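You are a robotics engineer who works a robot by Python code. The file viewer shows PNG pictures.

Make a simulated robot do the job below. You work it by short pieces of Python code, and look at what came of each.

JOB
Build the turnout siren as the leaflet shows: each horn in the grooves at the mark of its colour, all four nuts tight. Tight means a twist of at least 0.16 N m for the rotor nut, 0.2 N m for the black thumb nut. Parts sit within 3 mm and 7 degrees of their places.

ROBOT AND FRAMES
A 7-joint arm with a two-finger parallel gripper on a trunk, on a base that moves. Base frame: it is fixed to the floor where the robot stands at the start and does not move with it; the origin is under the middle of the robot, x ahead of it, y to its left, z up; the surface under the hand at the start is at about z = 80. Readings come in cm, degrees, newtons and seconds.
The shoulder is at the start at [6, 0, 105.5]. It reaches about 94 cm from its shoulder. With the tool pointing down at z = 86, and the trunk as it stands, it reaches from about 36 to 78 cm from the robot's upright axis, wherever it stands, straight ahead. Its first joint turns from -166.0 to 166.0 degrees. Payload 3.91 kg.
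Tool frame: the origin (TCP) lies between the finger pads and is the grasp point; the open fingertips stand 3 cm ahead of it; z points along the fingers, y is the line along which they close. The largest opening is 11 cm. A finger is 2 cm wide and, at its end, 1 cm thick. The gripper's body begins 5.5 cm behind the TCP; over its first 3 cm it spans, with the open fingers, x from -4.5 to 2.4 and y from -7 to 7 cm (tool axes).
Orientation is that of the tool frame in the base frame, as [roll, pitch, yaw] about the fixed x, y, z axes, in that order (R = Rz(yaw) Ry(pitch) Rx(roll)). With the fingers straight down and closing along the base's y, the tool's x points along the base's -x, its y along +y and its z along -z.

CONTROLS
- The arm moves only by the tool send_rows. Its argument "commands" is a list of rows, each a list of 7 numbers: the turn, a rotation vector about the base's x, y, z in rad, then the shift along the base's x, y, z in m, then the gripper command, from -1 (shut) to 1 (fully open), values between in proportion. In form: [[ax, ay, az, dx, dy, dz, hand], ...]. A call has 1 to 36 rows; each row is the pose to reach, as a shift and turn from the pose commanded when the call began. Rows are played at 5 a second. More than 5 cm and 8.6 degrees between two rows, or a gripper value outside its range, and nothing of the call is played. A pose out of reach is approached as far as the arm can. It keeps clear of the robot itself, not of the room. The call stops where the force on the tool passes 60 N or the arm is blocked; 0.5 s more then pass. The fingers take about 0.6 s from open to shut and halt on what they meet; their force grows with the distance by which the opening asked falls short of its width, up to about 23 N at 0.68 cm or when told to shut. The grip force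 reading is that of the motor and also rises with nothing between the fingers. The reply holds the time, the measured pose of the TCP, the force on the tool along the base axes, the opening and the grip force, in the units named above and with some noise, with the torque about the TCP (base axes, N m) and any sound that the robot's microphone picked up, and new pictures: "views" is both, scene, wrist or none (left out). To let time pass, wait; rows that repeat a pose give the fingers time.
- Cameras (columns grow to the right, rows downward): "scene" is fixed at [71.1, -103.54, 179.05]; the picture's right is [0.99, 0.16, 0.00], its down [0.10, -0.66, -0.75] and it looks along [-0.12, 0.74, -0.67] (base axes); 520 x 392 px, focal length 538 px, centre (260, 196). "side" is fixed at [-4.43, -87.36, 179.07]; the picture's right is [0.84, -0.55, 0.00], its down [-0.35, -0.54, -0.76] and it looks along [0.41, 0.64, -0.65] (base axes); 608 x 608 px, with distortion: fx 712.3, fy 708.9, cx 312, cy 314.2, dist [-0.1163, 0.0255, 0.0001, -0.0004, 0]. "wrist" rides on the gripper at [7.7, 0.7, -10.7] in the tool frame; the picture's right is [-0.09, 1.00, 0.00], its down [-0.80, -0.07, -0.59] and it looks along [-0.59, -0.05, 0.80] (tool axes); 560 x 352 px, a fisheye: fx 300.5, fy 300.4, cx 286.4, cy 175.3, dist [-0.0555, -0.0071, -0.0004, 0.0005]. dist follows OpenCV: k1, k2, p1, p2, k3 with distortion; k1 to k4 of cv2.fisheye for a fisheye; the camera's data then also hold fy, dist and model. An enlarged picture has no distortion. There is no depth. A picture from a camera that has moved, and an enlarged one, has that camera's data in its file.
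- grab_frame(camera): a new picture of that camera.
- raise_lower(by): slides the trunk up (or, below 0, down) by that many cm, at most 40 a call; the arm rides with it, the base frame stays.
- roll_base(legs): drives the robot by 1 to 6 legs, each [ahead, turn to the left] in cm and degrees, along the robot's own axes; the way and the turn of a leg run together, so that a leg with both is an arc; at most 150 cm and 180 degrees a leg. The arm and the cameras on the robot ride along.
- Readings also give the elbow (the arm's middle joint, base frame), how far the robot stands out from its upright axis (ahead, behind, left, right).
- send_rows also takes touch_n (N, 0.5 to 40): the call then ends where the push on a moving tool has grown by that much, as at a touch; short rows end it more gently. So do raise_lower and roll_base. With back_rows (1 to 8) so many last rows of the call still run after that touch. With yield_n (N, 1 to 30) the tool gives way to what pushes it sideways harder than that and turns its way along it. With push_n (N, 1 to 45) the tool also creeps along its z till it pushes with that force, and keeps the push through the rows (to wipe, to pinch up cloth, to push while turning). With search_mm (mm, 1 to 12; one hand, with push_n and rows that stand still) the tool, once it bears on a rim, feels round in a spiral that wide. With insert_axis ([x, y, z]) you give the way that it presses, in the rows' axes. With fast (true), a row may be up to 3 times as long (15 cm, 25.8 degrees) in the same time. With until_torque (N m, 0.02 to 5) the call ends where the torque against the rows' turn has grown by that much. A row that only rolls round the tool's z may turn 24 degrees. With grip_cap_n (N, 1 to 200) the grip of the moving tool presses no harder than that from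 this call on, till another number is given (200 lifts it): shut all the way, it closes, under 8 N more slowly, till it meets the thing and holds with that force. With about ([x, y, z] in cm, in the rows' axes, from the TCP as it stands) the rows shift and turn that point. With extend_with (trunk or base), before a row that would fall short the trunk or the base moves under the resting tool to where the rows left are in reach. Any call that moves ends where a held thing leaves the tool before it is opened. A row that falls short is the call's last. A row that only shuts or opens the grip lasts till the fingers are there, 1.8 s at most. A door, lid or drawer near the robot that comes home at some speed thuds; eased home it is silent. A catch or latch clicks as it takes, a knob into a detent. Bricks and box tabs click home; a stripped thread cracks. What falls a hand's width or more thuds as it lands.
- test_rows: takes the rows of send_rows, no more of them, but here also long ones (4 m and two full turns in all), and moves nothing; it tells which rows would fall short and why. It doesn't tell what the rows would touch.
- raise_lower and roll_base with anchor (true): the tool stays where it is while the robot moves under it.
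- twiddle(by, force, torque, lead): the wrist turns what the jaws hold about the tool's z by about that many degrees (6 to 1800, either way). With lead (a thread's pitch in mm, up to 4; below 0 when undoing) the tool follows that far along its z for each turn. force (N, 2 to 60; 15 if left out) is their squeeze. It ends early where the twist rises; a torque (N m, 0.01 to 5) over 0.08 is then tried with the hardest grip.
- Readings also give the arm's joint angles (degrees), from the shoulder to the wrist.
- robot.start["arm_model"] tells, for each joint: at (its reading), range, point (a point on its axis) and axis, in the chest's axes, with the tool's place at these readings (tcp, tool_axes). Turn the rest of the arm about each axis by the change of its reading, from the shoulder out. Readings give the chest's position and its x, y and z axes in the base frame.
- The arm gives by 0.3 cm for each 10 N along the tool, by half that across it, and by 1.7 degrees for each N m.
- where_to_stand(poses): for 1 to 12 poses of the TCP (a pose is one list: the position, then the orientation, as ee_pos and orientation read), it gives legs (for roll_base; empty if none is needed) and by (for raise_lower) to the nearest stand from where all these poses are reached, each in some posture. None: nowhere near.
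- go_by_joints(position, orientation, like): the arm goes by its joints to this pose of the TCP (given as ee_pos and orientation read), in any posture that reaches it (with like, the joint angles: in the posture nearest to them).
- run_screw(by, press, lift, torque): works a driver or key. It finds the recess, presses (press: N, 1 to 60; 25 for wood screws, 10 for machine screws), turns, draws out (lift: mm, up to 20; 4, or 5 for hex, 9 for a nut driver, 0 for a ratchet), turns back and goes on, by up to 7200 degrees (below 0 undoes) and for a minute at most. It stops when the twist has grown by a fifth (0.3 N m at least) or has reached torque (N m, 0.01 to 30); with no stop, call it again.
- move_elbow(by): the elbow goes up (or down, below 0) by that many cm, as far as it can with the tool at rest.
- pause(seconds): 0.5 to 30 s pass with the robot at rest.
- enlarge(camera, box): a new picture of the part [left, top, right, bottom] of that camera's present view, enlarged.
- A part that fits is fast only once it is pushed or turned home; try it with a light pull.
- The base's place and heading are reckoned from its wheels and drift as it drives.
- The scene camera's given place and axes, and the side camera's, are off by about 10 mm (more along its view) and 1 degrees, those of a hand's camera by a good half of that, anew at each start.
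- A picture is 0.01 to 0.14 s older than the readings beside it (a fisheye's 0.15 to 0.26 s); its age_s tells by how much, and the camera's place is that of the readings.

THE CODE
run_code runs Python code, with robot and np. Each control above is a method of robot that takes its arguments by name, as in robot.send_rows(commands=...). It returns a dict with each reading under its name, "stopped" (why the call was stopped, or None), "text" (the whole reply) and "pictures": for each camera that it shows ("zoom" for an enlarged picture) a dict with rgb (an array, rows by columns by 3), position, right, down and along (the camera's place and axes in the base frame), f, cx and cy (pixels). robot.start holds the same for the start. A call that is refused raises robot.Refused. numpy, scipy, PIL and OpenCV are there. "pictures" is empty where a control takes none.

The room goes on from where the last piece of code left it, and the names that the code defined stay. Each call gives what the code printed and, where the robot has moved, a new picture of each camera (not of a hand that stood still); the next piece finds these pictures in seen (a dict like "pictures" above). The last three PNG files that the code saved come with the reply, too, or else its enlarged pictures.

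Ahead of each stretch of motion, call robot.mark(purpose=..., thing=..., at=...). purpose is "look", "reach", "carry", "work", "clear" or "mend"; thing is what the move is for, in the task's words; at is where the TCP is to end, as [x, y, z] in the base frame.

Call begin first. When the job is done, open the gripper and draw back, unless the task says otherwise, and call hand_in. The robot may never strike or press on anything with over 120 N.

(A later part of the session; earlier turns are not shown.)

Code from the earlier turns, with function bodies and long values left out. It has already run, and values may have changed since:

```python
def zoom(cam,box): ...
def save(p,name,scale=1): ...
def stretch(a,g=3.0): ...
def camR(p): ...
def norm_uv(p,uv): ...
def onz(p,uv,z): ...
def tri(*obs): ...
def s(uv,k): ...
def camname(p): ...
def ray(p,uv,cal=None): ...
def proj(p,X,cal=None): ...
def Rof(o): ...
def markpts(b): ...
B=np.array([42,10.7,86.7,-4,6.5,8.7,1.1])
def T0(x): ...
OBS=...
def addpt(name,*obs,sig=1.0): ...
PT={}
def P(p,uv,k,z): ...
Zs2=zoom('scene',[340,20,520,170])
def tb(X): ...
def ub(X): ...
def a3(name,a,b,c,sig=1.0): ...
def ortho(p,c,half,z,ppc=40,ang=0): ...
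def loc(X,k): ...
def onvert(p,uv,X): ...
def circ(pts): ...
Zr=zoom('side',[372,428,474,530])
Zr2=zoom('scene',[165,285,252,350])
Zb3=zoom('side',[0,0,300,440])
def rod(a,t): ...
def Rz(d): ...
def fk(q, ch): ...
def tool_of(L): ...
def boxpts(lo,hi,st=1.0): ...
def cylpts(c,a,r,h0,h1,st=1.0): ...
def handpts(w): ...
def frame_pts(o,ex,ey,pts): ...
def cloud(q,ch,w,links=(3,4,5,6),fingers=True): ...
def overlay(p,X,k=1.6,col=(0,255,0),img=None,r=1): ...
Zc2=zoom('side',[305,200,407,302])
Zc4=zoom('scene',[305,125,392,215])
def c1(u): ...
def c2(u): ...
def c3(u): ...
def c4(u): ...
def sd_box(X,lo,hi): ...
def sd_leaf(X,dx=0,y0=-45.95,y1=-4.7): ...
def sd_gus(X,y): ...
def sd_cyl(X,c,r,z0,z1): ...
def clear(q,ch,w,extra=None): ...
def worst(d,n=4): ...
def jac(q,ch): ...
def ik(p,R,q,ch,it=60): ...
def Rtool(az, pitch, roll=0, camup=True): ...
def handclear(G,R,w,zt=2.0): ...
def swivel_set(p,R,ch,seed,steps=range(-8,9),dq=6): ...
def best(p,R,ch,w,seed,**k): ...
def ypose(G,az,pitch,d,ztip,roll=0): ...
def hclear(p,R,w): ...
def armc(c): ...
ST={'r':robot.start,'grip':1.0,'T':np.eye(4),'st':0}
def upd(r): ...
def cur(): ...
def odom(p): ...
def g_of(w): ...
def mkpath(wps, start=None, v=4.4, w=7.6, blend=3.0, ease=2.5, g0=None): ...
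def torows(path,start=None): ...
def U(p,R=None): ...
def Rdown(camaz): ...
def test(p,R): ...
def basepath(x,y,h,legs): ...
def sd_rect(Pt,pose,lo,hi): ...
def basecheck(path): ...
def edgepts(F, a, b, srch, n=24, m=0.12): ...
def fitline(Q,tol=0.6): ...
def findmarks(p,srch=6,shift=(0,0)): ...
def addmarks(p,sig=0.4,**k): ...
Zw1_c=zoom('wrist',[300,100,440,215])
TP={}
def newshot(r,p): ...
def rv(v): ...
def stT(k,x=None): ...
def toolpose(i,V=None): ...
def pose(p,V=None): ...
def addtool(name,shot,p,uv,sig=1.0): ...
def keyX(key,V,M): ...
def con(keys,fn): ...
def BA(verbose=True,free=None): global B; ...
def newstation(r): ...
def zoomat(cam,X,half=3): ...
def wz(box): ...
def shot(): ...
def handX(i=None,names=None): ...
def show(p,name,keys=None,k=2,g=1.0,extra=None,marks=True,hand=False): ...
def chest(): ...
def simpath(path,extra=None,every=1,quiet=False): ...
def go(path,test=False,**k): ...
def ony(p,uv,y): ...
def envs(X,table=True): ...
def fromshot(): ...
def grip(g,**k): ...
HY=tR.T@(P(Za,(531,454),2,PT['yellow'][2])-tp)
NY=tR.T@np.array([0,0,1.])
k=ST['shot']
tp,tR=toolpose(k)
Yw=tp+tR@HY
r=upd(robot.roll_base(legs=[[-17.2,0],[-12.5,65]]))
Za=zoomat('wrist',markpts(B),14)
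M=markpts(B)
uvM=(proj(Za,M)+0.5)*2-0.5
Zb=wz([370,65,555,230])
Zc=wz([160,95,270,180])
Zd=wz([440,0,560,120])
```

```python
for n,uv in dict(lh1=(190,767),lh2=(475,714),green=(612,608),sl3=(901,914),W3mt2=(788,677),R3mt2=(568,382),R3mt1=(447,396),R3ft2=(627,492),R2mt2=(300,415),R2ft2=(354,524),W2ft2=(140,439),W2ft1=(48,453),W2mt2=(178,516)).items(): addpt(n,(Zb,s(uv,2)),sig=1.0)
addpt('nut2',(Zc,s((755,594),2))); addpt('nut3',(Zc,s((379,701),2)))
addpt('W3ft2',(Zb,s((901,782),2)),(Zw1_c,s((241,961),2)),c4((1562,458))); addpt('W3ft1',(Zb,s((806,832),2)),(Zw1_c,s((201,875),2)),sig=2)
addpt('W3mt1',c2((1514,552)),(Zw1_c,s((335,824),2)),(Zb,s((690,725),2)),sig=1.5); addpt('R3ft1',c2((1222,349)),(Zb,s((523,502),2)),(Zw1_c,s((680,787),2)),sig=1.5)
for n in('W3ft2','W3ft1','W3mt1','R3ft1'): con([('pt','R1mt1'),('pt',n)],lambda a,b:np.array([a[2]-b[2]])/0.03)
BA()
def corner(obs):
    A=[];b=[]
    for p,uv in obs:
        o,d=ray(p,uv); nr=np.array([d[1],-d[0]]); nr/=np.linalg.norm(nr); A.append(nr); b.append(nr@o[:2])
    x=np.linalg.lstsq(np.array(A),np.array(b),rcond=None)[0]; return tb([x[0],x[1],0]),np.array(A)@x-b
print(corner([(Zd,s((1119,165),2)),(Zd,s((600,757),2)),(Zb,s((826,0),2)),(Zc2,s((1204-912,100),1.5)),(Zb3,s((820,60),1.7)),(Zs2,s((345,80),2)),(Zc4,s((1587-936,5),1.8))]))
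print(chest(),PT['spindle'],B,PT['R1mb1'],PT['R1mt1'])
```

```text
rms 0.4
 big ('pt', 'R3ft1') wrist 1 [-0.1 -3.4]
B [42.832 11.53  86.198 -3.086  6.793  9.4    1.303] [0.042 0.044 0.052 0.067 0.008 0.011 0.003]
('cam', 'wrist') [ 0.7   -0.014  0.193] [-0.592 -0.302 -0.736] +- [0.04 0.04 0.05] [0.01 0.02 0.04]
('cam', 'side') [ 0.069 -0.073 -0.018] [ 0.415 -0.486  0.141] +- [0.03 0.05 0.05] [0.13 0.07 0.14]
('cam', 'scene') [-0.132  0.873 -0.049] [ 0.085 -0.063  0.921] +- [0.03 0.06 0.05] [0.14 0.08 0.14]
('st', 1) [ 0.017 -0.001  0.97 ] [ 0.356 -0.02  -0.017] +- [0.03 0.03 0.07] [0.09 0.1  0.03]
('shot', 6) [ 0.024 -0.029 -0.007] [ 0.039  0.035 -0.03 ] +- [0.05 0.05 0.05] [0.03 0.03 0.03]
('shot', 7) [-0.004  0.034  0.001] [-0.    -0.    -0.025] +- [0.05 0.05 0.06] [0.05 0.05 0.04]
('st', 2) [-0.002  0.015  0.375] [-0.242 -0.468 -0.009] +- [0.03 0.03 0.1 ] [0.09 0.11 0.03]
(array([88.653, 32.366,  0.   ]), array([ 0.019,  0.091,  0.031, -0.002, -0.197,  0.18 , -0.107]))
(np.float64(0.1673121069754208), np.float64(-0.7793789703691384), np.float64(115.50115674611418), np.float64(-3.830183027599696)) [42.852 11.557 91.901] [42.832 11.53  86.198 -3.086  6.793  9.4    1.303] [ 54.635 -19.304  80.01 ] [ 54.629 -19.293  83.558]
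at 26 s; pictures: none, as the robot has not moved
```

```python
WALLY=32.2
def studs(): 
    return [B[:3]+7.55*np.array([np.cos(a),np.sin(a),0]) for a in np.radians(B[3]+np.array([210,90,330]))]
def siren(level=0):
    def f(X,nm):
        c=tb(B[:3]); D={'plate':sd_cyl(X,c,9.9,80,c[2])}
        for n,sx in zip('ABC',studs()): D['stud'+n]=sd_cyl(X,tb(sx),0.3,86,c[2]+8.6)
        r=np.hypot(X[:,0]-c[0],X[:,1]-c[1]); d=np.abs(r-6.2)-0.7; dz=X[:,2]-c[2]-2.8
        if level<2: D['posts']=np.hypot(np.maximum(d,0),np.maximum(dz,0))+np.minimum(np.maximum(d,dz),0)
        if nm!='fing' or level==1: D['spindle']=sd_cyl(X,c,0.4 if level==0 else 1.4,86,c[2]+(5.8 if level==0 else 6.6))
        return D
    return f
def align(R,n):
    a=R@n; a/=np.linalg.norm(a); v=np.cross(a,[0,0,1.]); return rv(v)@R
SP=np.r_[(B[:2]+PT['spindle'][:2])/2,B[2]+5.73]
Rp=align(Rtool(87,62),NY)
def place(Xtop,R,H): return np.array(Xtop)-R@H
robot.mark(purpose='carry',thing='yellow spacer',at=list(place([SP[0],SP[1],B[2]+1.7],Rp,TP['hy'])))
path=mkpath([(place(SP+[0,0,0.77+0.6],Rp,TP['hy']),Rp,None)],start=fromshot(),v=3,ease=3); simpath(path,siren(),quiet=True)
for h in (2.5,2.0,1.6,1.3): simpath([(place([SP[0],SP[1],B[2]+h],Rp,TP['hy']),Rp,g_of(3))],siren(),quiet=True)
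go(path); shot()
Za=wz([235,115,365,230]); show(Za,'a.png',['spindle','stB'],2,1.3)
Zb=zoomat('wrist',markpts(B),6); show(Zb,'b.png',['spindle','stA','stB','stC'],2,1.3)
Zc=zoomat('side',np.array([SP+[0,0,3],SP-[0,0,5]]),25); show(Zc,'c.png',['spindle'],1.6,1.3,hand=True)
```

```text
least clearance 6 [('body-studA', 3.89), ('body-studC', 3.9)] max ik err 0.0 rows 7 end q [ 32.  49.  21. 130.  70.  48.   9.]
least clearance 0 [('fing-posts', 1.23), ('fing-plate', 1.72)] max ik err 0.0 rows 1 end q [ 32.  57.  21. 127.  71.  45.   4.]
least clearance 0 [('fing-posts', 0.77), ('fing-plate', 1.22)] max ik err 0.0 rows 1 end q [ 32.  57.  20. 126.  71.  45.   4.]
least clearance 0 [('fing-posts', 0.46), ('fing-plate', 0.82)] max ik err 0.0 rows 1 end q [ 32.  58.  20. 126.  71.  45.   3.]
least clearance 0 [('fing-posts', 0.36), ('fing-plate', 0.52)] max ik err 0.0 rows 1 end q [ 32.  59.  20. 126.  71.  45.   3.]
t 28.1 stopped None | tcp(table) [43.361  6.245 94.74 ] err [ 0.039  0.079 -0.087] [ 0.29 -0.1   0.08] | F [-0.2, 0.1, -0.3] open 2.06 22.6 | q [32.2, 48.9, 20.9, 129.7, 69.7, 48.2, 9.0] trunk [-60.0, 1.0]
   ["joints allow a turn about the tool's z of: [170.0, -300.0]"]
at 28 s; pictures: scene, wrist, side, a.png, b.png, c.png
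```

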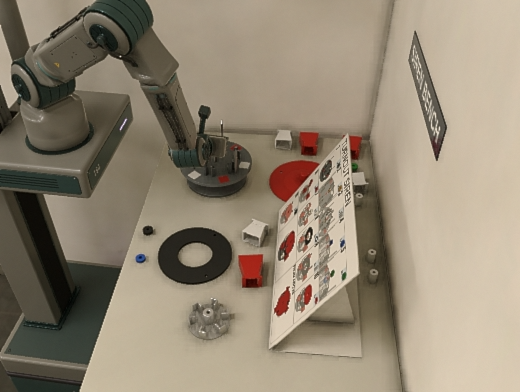

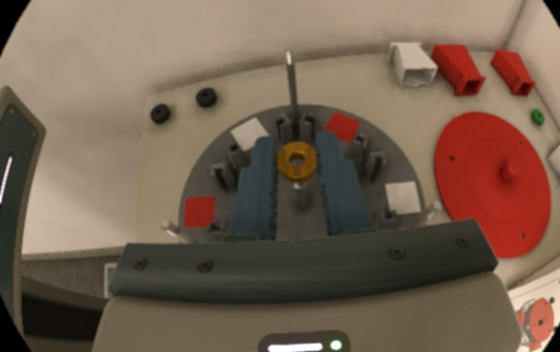

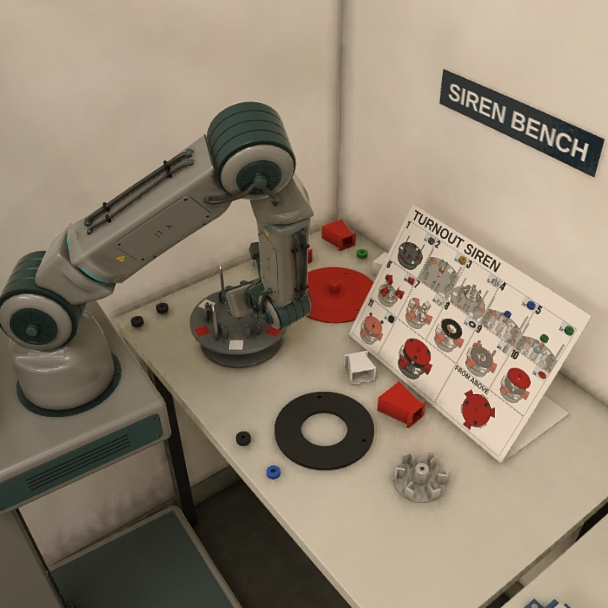

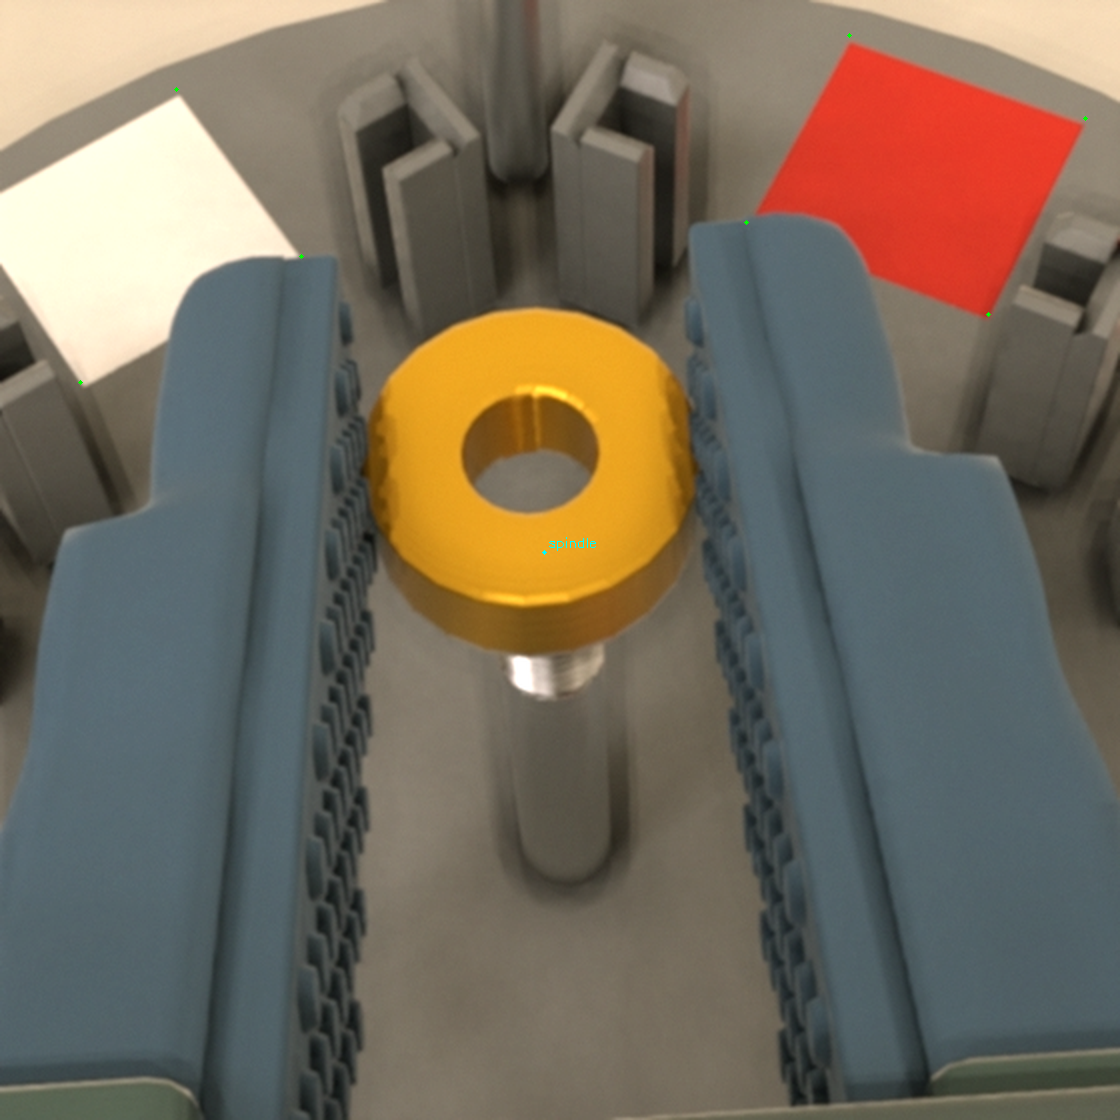

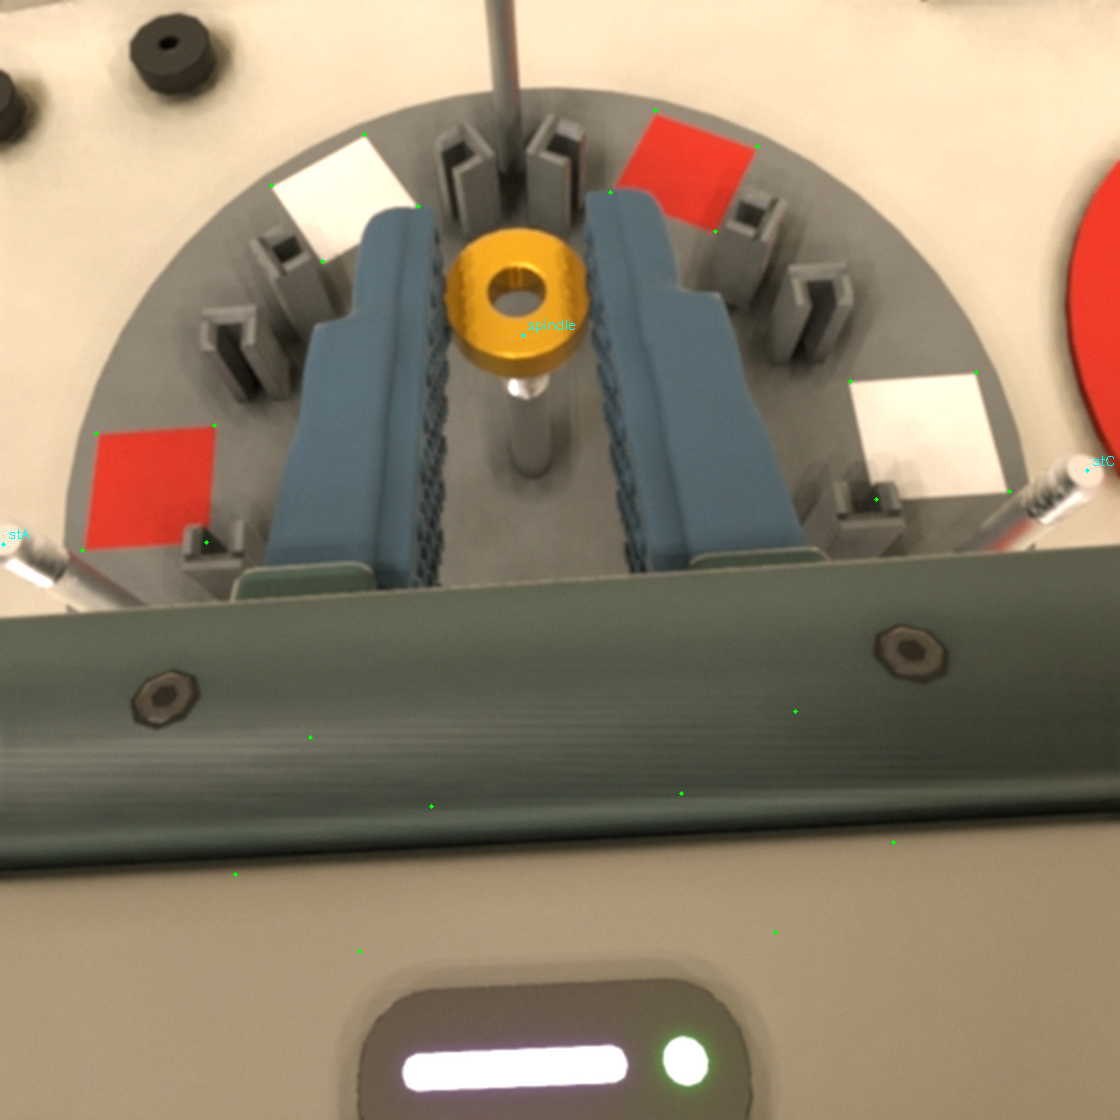

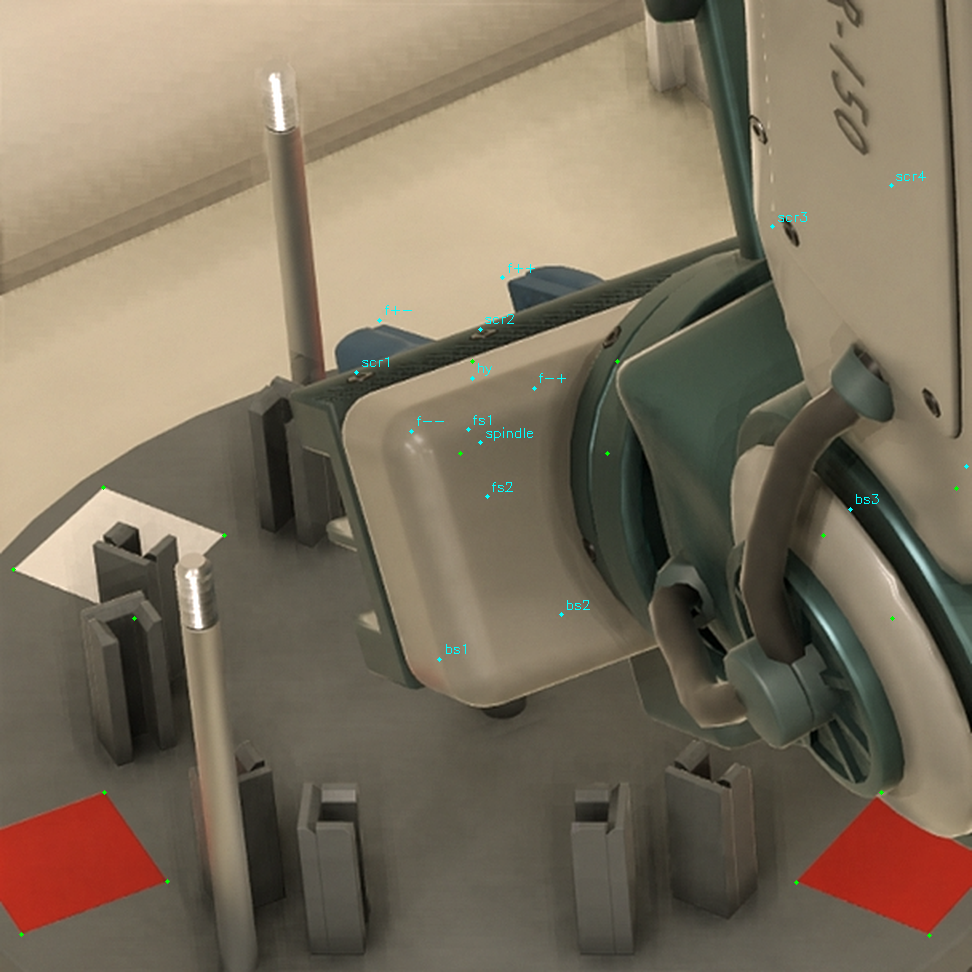

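```python
k=ST['shot']
addmarks(Zb,sig=0.4); addmarks(Zc,sig=0.4)
addtool('scr1',k,Zc,s((361,378),1.6),1.2); addtool('scr2',k,Zc,s((484,335),1.6),1.2); addtool('f++',k,Zc,s((507,282),1.6),1.5); addtool('f+-',k,Zc,s((383,324),1.6),1.5)
addpt('stC',(Zb,s((1085,469),2)),sig=1.5); addpt('nut2',(Zb,s((168,43),2)))
for n,uv in {'scr2':(164,697),'scr3':(911,652)}.items(): addtool(n,k,Zb,s(uv,2),0.7)
def studcon(a):
    return lambda b,p:(p[:2]-b[:2]-np.linalg.norm(p[:2]-b[:2])*np.array([np.cos(np.radians(b[3]+a)),np.sin(np.radians(b[3]+a))]))/0.01
for n,a in(('stA',210),('stB',90),('stC',330)): con([('B',),('pt',n)],studcon(a))
for n in('stB','stC'): con([('B',),('pt','stA'),('pt',n)],lambda b,p,q:np.array([np.linalg.norm(p[:2]-b[:2])-np.linalg.norm(q[:2]-b[:2])])/0.01)
con([('B',),('pt','spindle')],lambda b,p:(p[:2]-b[:2])/0.01)
BA(); tp,tR=toolpose(k); print('disc-spindle',tp+tR@TP['hy']-PT['spindle'],np.linalg.norm(PT['stA'][:2]-B[:2]),PT['stA'][2]-B[2],PT['spindle'][2]-B[2],TP['hy'])
```

```text
12 corners; mean [0.03  0.675] sd [0.752 0.366]
3 corners; mean [0.108 0.083] sd [0.066 0.082]
rms 0.46
 big ('pt', 'R3ft1') wrist 1 [-0.1 -3.3]
B [42.819 11.5   86.195 -3.11   6.792  9.398  1.302] [0.041 0.044 0.047 0.064 0.008 0.01  0.002]
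('cam', 'wrist') [ 0.739 -0.067  0.19 ] [-0.576 -0.295 -0.748] +- [0.04 0.04 0.05] [0.01 0.02 0.04]
('cam', 'side') [ 0.05  -0.054 -0.002] [ 0.375 -0.508  0.079] +- [0.02 0.05 0.05] [0.12 0.06 0.14]
('cam', 'scene') [-0.137  0.861 -0.019] [ 0.092 -0.049  0.876] +- [0.03 0.05 0.05] [0.14 0.07 0.14]
('st', 1) [0.003 0.006 0.944] [ 0.337 -0.061 -0.021] +- [0.03 0.03 0.07] [0.09 0.1  0.03]
('shot', 6) [-0.01  -0.013 -0.01 ] [ 0.037  0.032 -0.032] +- [0.05 0.05 0.05] [0.03 0.03 0.03]
('shot', 7) [-0.022  0.025 -0.013] [-0.003  0.009 -0.04 ] +- [0.05 0.05 0.05] [0.04 0.04 0.04]
('st', 2) [0.03  0.012 0.348] [-0.248 -0.458 -0.003] +- [0.03 0.03 0.07] [0.07 0.09 0.03]
('shot', 8) [0.147 0.017 0.014] [ 0.003 -0.009  0.033] +- [0.05 0.05 0.05] [0.04 0.04 0.03]
disc-spindle [0.001 0.035 1.37 ] 7.599494052212603 8.573759030472019 5.737003197288757 [-0.366  0.004  2.551]
at 28 s; pictures: none, as the robot has not moved
```

```python
SP=PT['spindle'].copy()
path=mkpath([(place([SP[0],SP[1],B[2]+1.7],tR,TP['hy']),tR,None)],start=fromshot(),v=0.8,ease=1)
r=go(path,touch_n=3); shot()
Za=wz([235,115,365,230]); show(Za,'a.png',['spindle'],2,1.3)
```

```text
t 30.8 stopped None | tcp(table) [43.303  6.068 89.533] err [ 0.004 -0.044  0.128] [0.02 0.01 0.  ] | F [-1.3, 2.6, -0.4] open 2.06 22.8 | q [31.9, 57.8, 19.8, 126.2, 70.8, 45.8, 3.2] trunk [-60.0, 1.0]
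   ["joints allow a turn about the tool's z of: [170.0, -300.0]"]
at 31 s; pictures: scene, wrist, side, a.png
```

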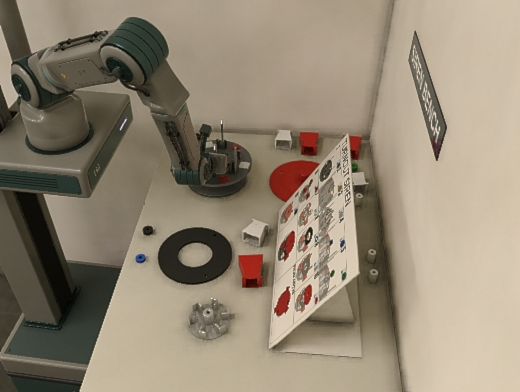

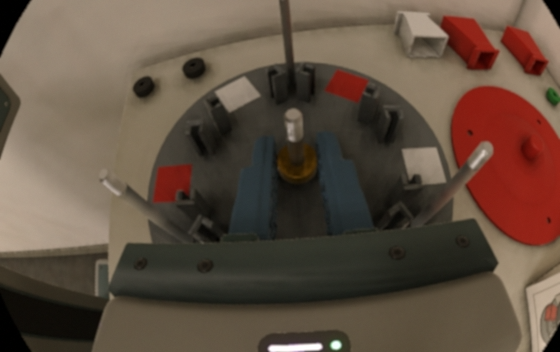

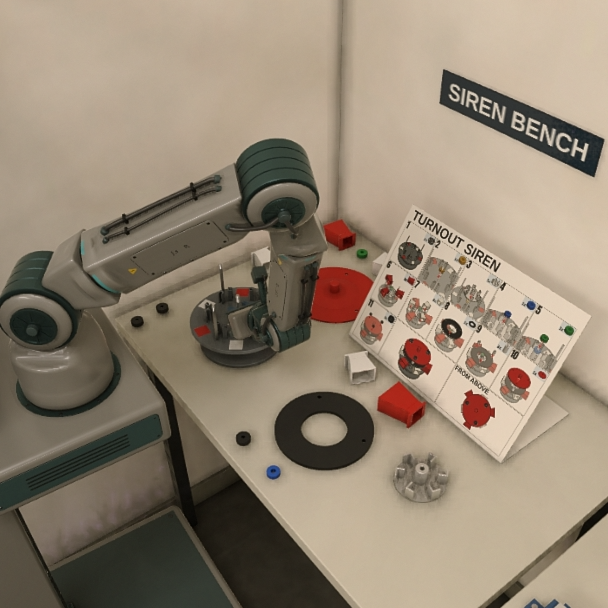

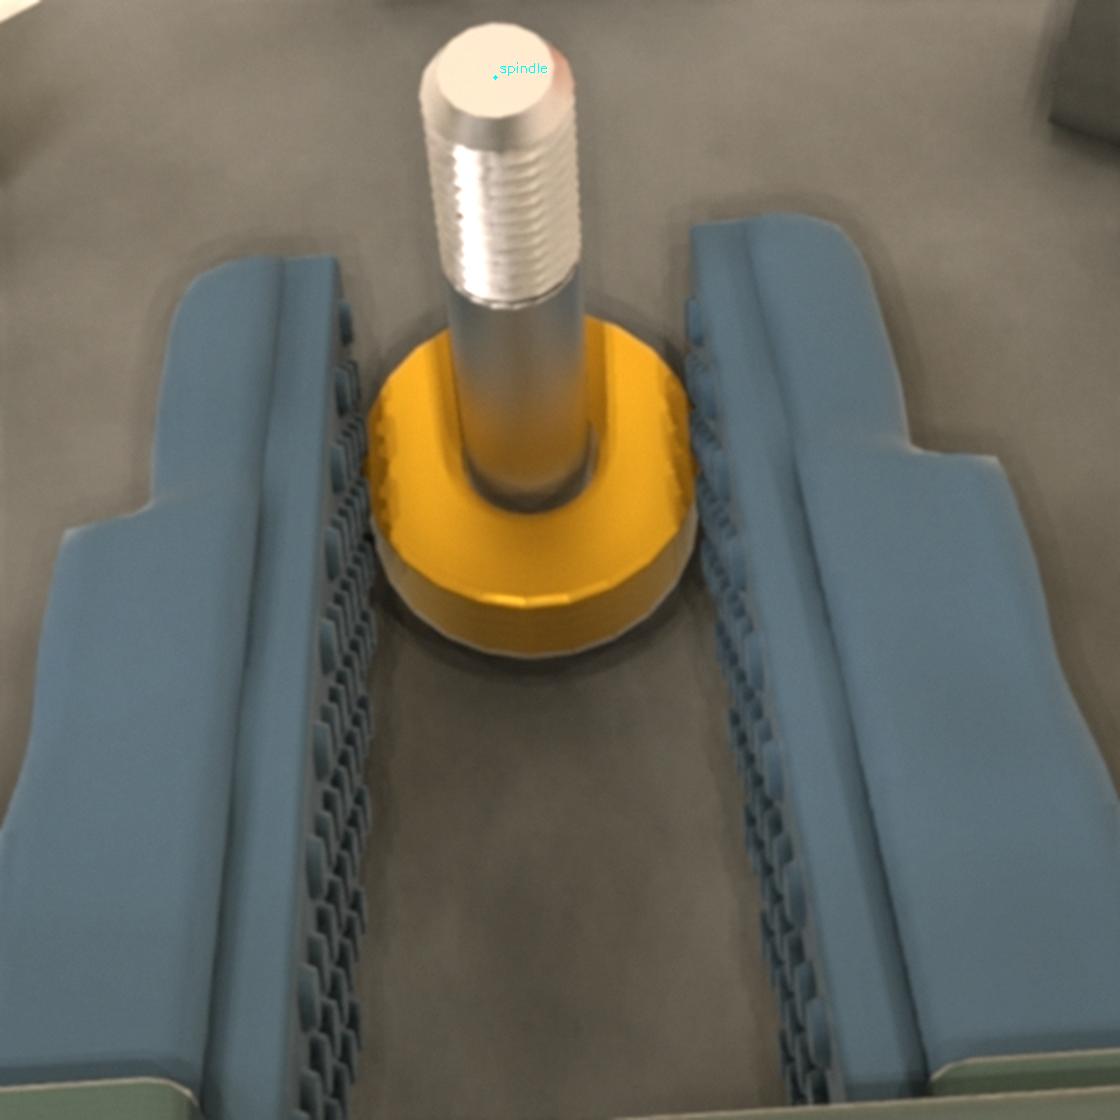

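```python
k=ST['shot']; addpt('spindle',(Za,s((496,69),2)),sig=1.0)
Zb=zoomat('wrist',markpts(B)[:16],10); addmarks(Zb)
addpt('rotor',(Zr,s((531,425),1.8)),(Zr2,s((517,329),2)))
BA(); tp,tR=toolpose(k); print('disc-spindle',tp+tR@TP['hy']-PT['spindle'])
RC=PT['rotor']; print('rotor',RC,tb(RC))
X=P(Zr,(633,760),1.8,80.2); print('vane top',onvert(Zr,s((641,681),1.8),X),np.linalg.norm(X[:2]-RC[:2]))
X=P(Zr,(430,763),1.8,80.2); vt=onvert(Zr,s((441,682),1.8),X); print('vane top',vt,np.linalg.norm(X[:2]-RC[:2]))
for uv in [(350,434),(452,327),(623,355),(703,490),(604,602),(426,574)]:
    d=P(Zr,uv,1.8,vt[2])-RC; print('inner end',np.hypot(*d[:2]).round(2),np.degrees(np.arctan2(d[1],d[0])).round(1))
print('hub dia',np.linalg.norm(P(Zr,(463,422),1.8,RC[2])-P(Zr,(601,432),1.8,RC[2])),'disc R',[np.linalg.norm((P(Zr,u,1.8,80.2)-RC)[:2]) for u in[(229,545),(530,785),(798,600)]])
print('blue',PT['blue'],'green',PT['green'],'nut',PT['nut1'],'table',PT['R1mb1'][2],'horn',PT['R1mt1'][2],'ring',PT['h1'][2],'lid',PT['lh1'][2],PT['knob'])
```

```text
14 corners; mean [-0.532 -0.234] sd [0.401 0.225]
rms 0.47
 big ('pt', 'R3ft1') wrist 1 [-0.1 -3.3]
B [42.821 11.506 86.185 -3.096  6.792  9.4    1.303] [0.041 0.044 0.044 0.062 0.007 0.01  0.002]
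('cam', 'wrist') [ 0.741 -0.053  0.182] [-0.58  -0.295 -0.746] +- [0.04 0.03 0.04] [0.01 0.02 0.04]
('cam', 'side') [ 0.052 -0.062 -0.01 ] [ 0.396 -0.501  0.069] +- [0.02 0.05 0.05] [0.12 0.06 0.13]
('cam', 'scene') [-0.137  0.862 -0.028] [ 0.097 -0.047  0.869] +- [0.03 0.05 0.05] [0.14 0.07 0.13]
('st', 1) [0.004 0.005 0.951] [ 0.345 -0.071 -0.021] +- [0.03 0.03 0.07] [0.09 0.1  0.03]
('shot', 7) [-0.021  0.039 -0.004] [-0.005  0.022 -0.048] +- [0.05 0.05 0.05] [0.03 0.03 0.04]
('st', 2) [0.03  0.007 0.347] [-0.236 -0.468 -0.002] +- [0.03 0.03 0.07] [0.07 0.09 0.03]
('shot', 8) [0.149 0.024 0.021] [-0.001  0.002  0.025] +- [0.05 0.05 0.04] [0.03 0.03 0.03]
('shot', 9) [-0.    -0.039 -0.015] [ 0.006 -0.024  0.017] +- [0.05 0.05 0.05] [0.03 0.03 0.03]
disc-spindle [ 0.022 -0.016 -3.942]
rotor [ 51.093 -36.206  83.441] [ 48.164 -40.019  83.441]
vane top [ 50.052 -40.298  82.259] 4.280647531231393
vane top [ 47.372 -38.647  82.343] 4.446326357819056
inner end 2.82 133.1
inner end 2.94 73.9
inner end 2.92 17.3
inner end 2.84 -41.6
inner end 2.74 -102.8
inner end 2.73 -164.5
hub dia 2.1878294698002905 disc R [np.float64(4.5832625155749405), np.float64(4.495624507725189), np.float64(4.616714514420773)]
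blue [ 30.989 -21.315  80.86 ] green [80.965 21.693 81.432] nut [ 30.105 -12.367  81.437] table 80.00355706403809 horn 83.54927485981645 ring 80.7940480935616 lid 80.37148768259513 [67.4   13.429 83.342]
at 31 s; pictures: 124_zoom.png
```

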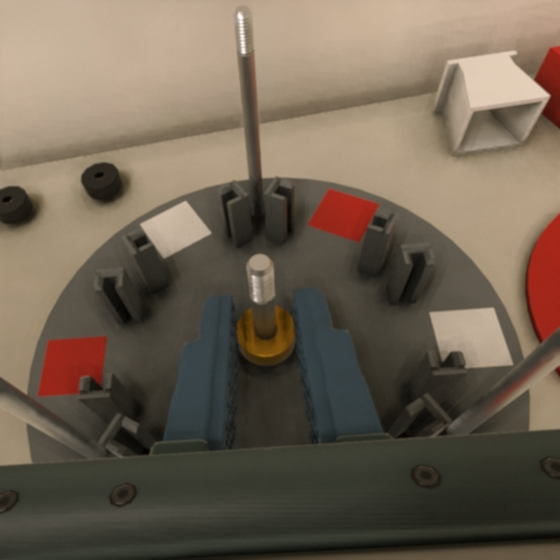

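```python
tp,tR=toolpose(ST['shot'])
robot.mark(purpose='clear',thing='yellow spacer',at=list(tp-7*tR[:,2]+[0,0,3]))
grip(g_of(3.0))
Rr=Rdown(76); pr=np.array([RC[0],RC[1],84.7])
robot.mark(purpose='reach',thing='rotor',at=list(pr))
path=mkpath([(tp-3*tR[:,2]+[0,0,2.5],tR,None),(tp-9*tR[:,2]+[0,0,5.5],Rtool(86,55),None),([49.5,-29,96],Rtool(79,14),None),(pr+[0,0,4.0],Rr,None)],start=fromshot(),blend=4,v=3.8,w=7,ease=3)
simpath(path,siren(),every=3)
r=go(path,test=True); shot()
Za=wz([215,110,385,240]); show(Za,'a.png',['rotor'],2,1.1)
Zc=zoomat('side',np.array([SP+[0,0,1],SP-[0,0,6]]),25); show(Zc,'c.png',['spindle'],1.2,1.3)
```

```text
t 31.4 None open 2.95 0.1 F [-0.4, -0.6, -0.4] [43.51   5.974 89.437] []
0 [43.3  5.8 90. ] [ 32.  57.  20. 126.  70.  46.   4.] 0.0 [('fing-posts', 0.89), ('fing-plate', 1.55)]
3 [42.6  0.6 96.6] [ 34.  43.  16. 129.  62.  52.  15.] 0.0 [('fing-studC', 3.89), ('fing-studA', 3.98)]
6 [43.4 -9.  98.5] [ 34.  36.   7. 123.  49.  53.  27.] 0.0 [('fing-studC', 10.65), ('fing-posts', 10.83)]
9 [ 45.1 -19.7  97.4] [ 33.  38.  -2. 113.  38.  52.  35.] 0.0 [('fing-plate', 17.66), ('fing-leaf', 18.84)]
12 [ 46.8 -30.4  96.2] [ 30.  42. -10. 101.  29.  50.  41.] 0.0 [('fing-leaf', 16.81), ('fing-gusR', 18.12)]
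15 [ 47.9 -38.3  90.4] [ 27.  53. -17.  91.  25.  42.  47.] 0.0 [('fing-leaf', 12.84), ('fing-gusR', 12.84)]
17 [ 48.2 -40.   88.7] [ 27.  56. -18.  89.  24.  40.  48.] 0.0 [('fing-leaf', 11.8), ('fing-gusR', 11.93)]
least clearance 0 [('fing-posts', 0.89), ('fing-plate', 1.55)] max ik err 0.0 rows 18 end q [ 27.  56. -18.  89.  24.  40.  48.]
t 35.4 stopped None | tcp(table) [ 48.121 -40.167  88.643] err [-0.044 -0.148 -0.057] [-0.33 -0.21 -0.05] | F [0.9, 0.0, -0.7] open 2.95 0.2 | q [26.2, 55.8, -19.1, 88.7, 24.9, 39.5, 47.6] trunk [-60.0, 1.0]
   ["joints allow a turn about the tool's z of: [150.0, -280.0]"]
at 35 s; pictures: scene, wrist, side, a.png, c.png
```

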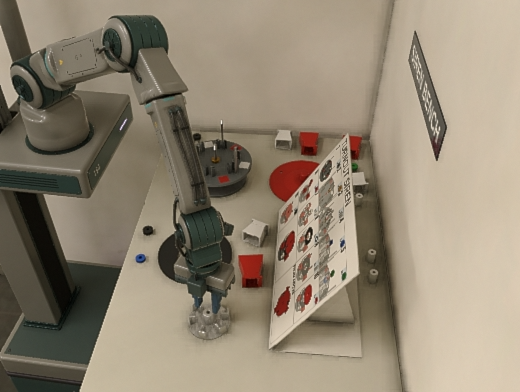

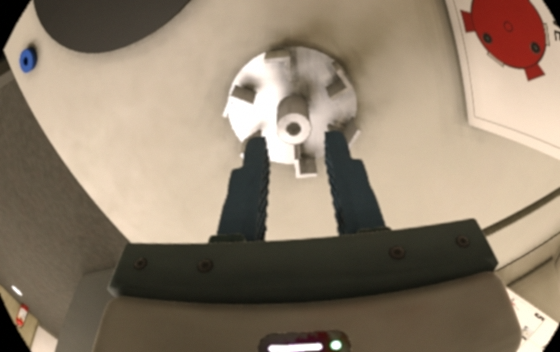

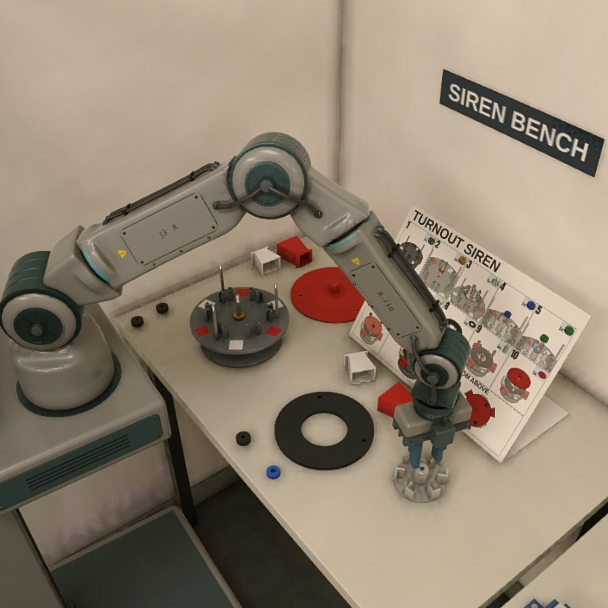

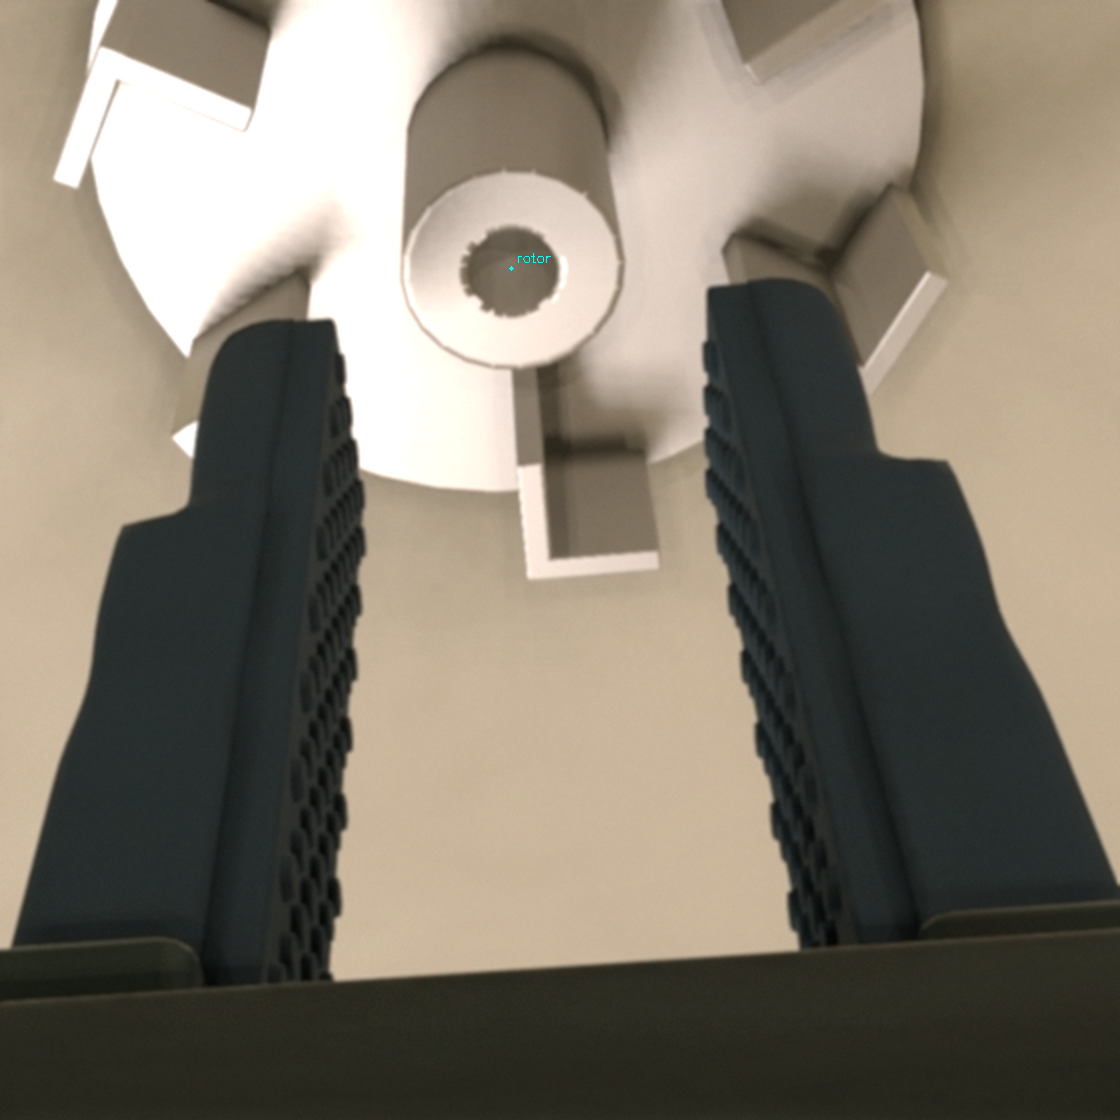

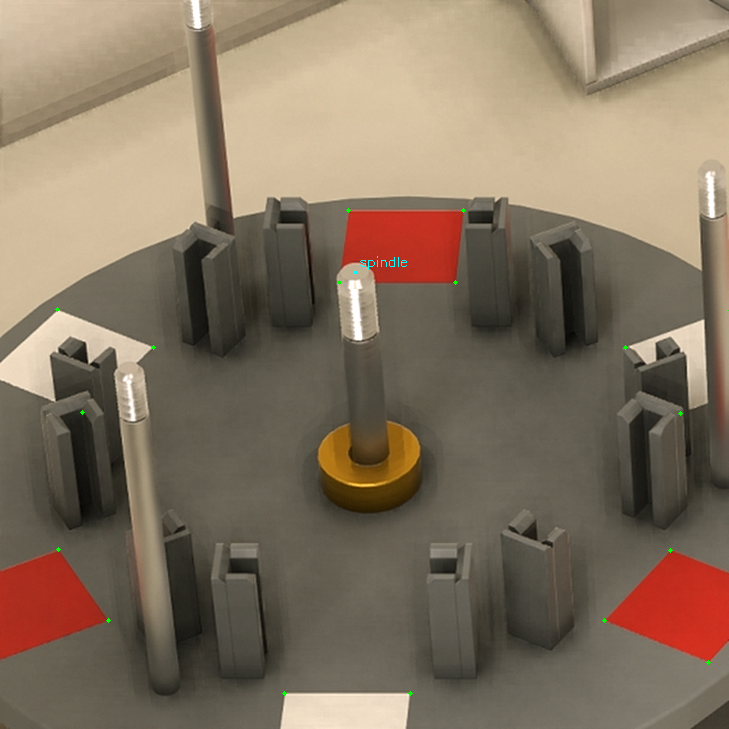

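```python
addpt('rotor',(Za,s((514,270),2))); BA(False); RC=PT['rotor'].copy(); print(RC)
path=mkpath([(np.array([RC[0],RC[1],84.7]),Rr,None)],start=fromshot(),v=1.5,ease=1.5)
r=go(path); grip(-1); shot()
Za=wz([235,115,365,230]); show(Za,'a.png',['rotor'],2,1.1)
```

```text
[ 51.097 -36.217  83.444]
t 37.0 stopped None | tcp(table) [ 48.15 -39.93  84.5 ] err [-0.018  0.1   -0.2  ] [-0.21 -0.14 -0.36] | F [0.4, -0.5, 0.7] open 2.95 0.0 | q [26.9, 60.1, -17.8, 87.6, 26.3, 36.2, 47.4] trunk [-60.0, 1.0]
   ["joints allow a turn about the tool's z of: [150.0, -280.0]"]
t 37.6 None open 2.06 23.0 F [0.6, 0.5, 0.5] [ 48.188 -39.963  84.52 ] []
at 38 s; pictures: scene, wrist, side, a.png
```

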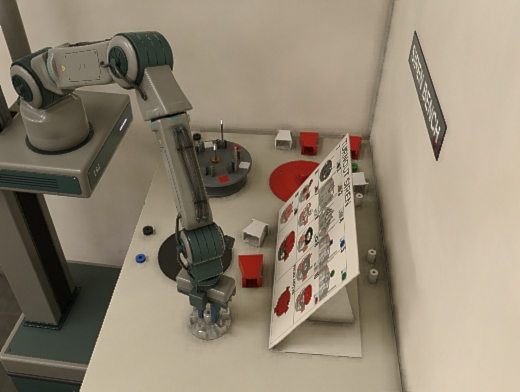

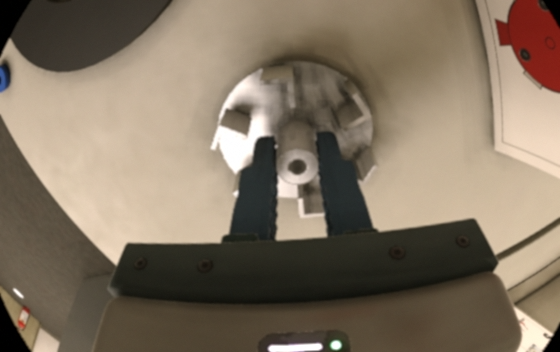

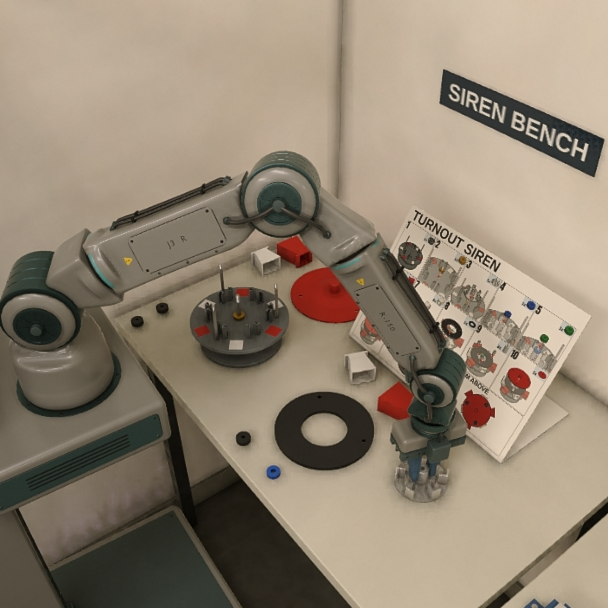

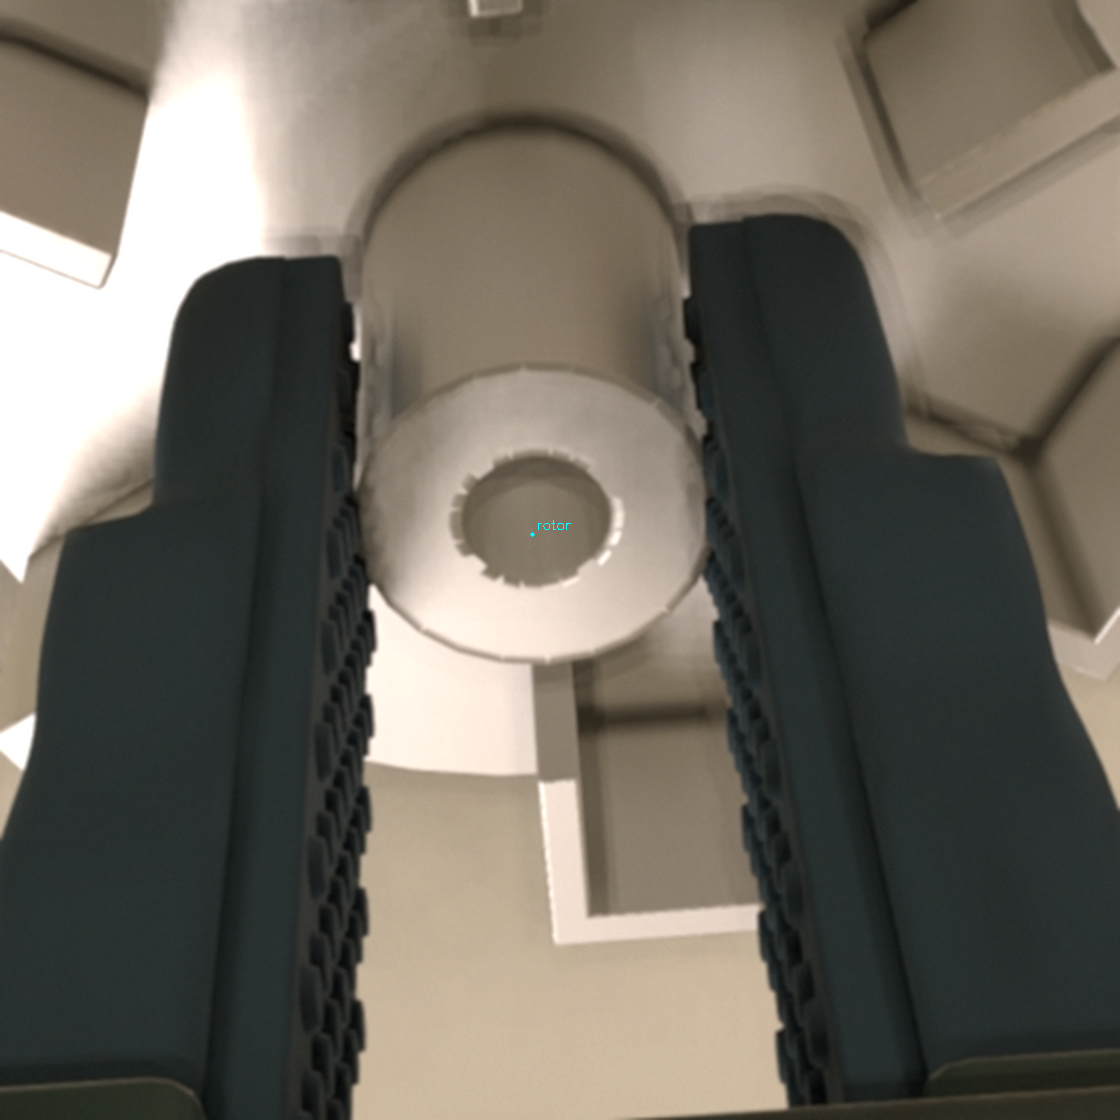

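```python
tp,tR=toolpose(ST['shot']); HR=tR.T@(P(Za,(536,518),2,RC[2])-tp); NR=tR.T@np.array([0,0,1.]); print(HR,NR); Zheld=Za
Rp=align(Rdown(76),NR); SP=PT['spindle'].copy()
seat=np.array([SP[0],SP[1],B[2]+0.77+3.44])
robot.mark(purpose='carry',thing='rotor',at=list(place(seat,Rp,HR)))
hov=place(SP+[0,0,3.44+0.6],Rp,HR)
path=mkpath([(tp+[0,0,7],tR,None),(np.array([43.5,-8,hov[2]+3.3]),Rp,None),(hov+[0,0,3.3],Rp,None),(hov,Rp,None)],start=fromshot(),blend=3,v=4,ease=3)
simpath(path,siren(),quiet=True); print([ (p+R@HR-[0,0,3.44]).round(1).tolist() for p,R,g in path[-9:]])
r=go(path,test=True); shot()
Za=wz([235,115,365,230]); save(np.hstack([Zheld['rgb'],Za['rgb']]),'a.png',1.2)
Zb=zoomat('wrist',markpts(B),6); show(Zb,'b.png',['spindle','stA','stB','stC'],2,1.1)
tp,tR=toolpose(ST['shot']); Zc=zoomat('side',np.array([SP+[0,0,6],SP-[0,0,5]]),25); show(Zc,'c.png',['spindle'],1.6,1.3,hand=True,extra=(tp+tR@HR)[None])
```

```text
[0.098 0.021 1.108] [ 0.001 -0.002 -1.   ]
least clearance 14 [('fing-studC', 5.47), ('fing-studA', 6.62)] max ik err 0.0 rows 19 end q [-36.  28. -21. 128.  23.  27. 101.]
[[44.0, -9.5, 95.4], [43.5, -5.9, 95.9], [43.3, -2.1, 95.9], [43.2, 1.7, 95.9], [43.1, 5.4, 95.9], [42.9, 9.2, 95.9], [42.8, 11.4, 94.9], [42.8, 11.5, 93.2], [42.8, 11.5, 92.6]]
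t 41.8 stopped None | tcp(table) [43.448  8.236 97.237] err [-0.088  0.139  0.121] [-0.   -0.22 -0.06] | F [-0.3, -0.2, -0.9] open 1.99 23.3 | q [-36.7, 27.7, -21.5, 128.9, 22.6, 26.6, 101.6] trunk [-60.0, 1.0]
   ["joints allow a turn about the tool's z of: [110.0, -360.0]"]
at 42 s; pictures: scene, wrist, side, a.png, b.png, c.png
```

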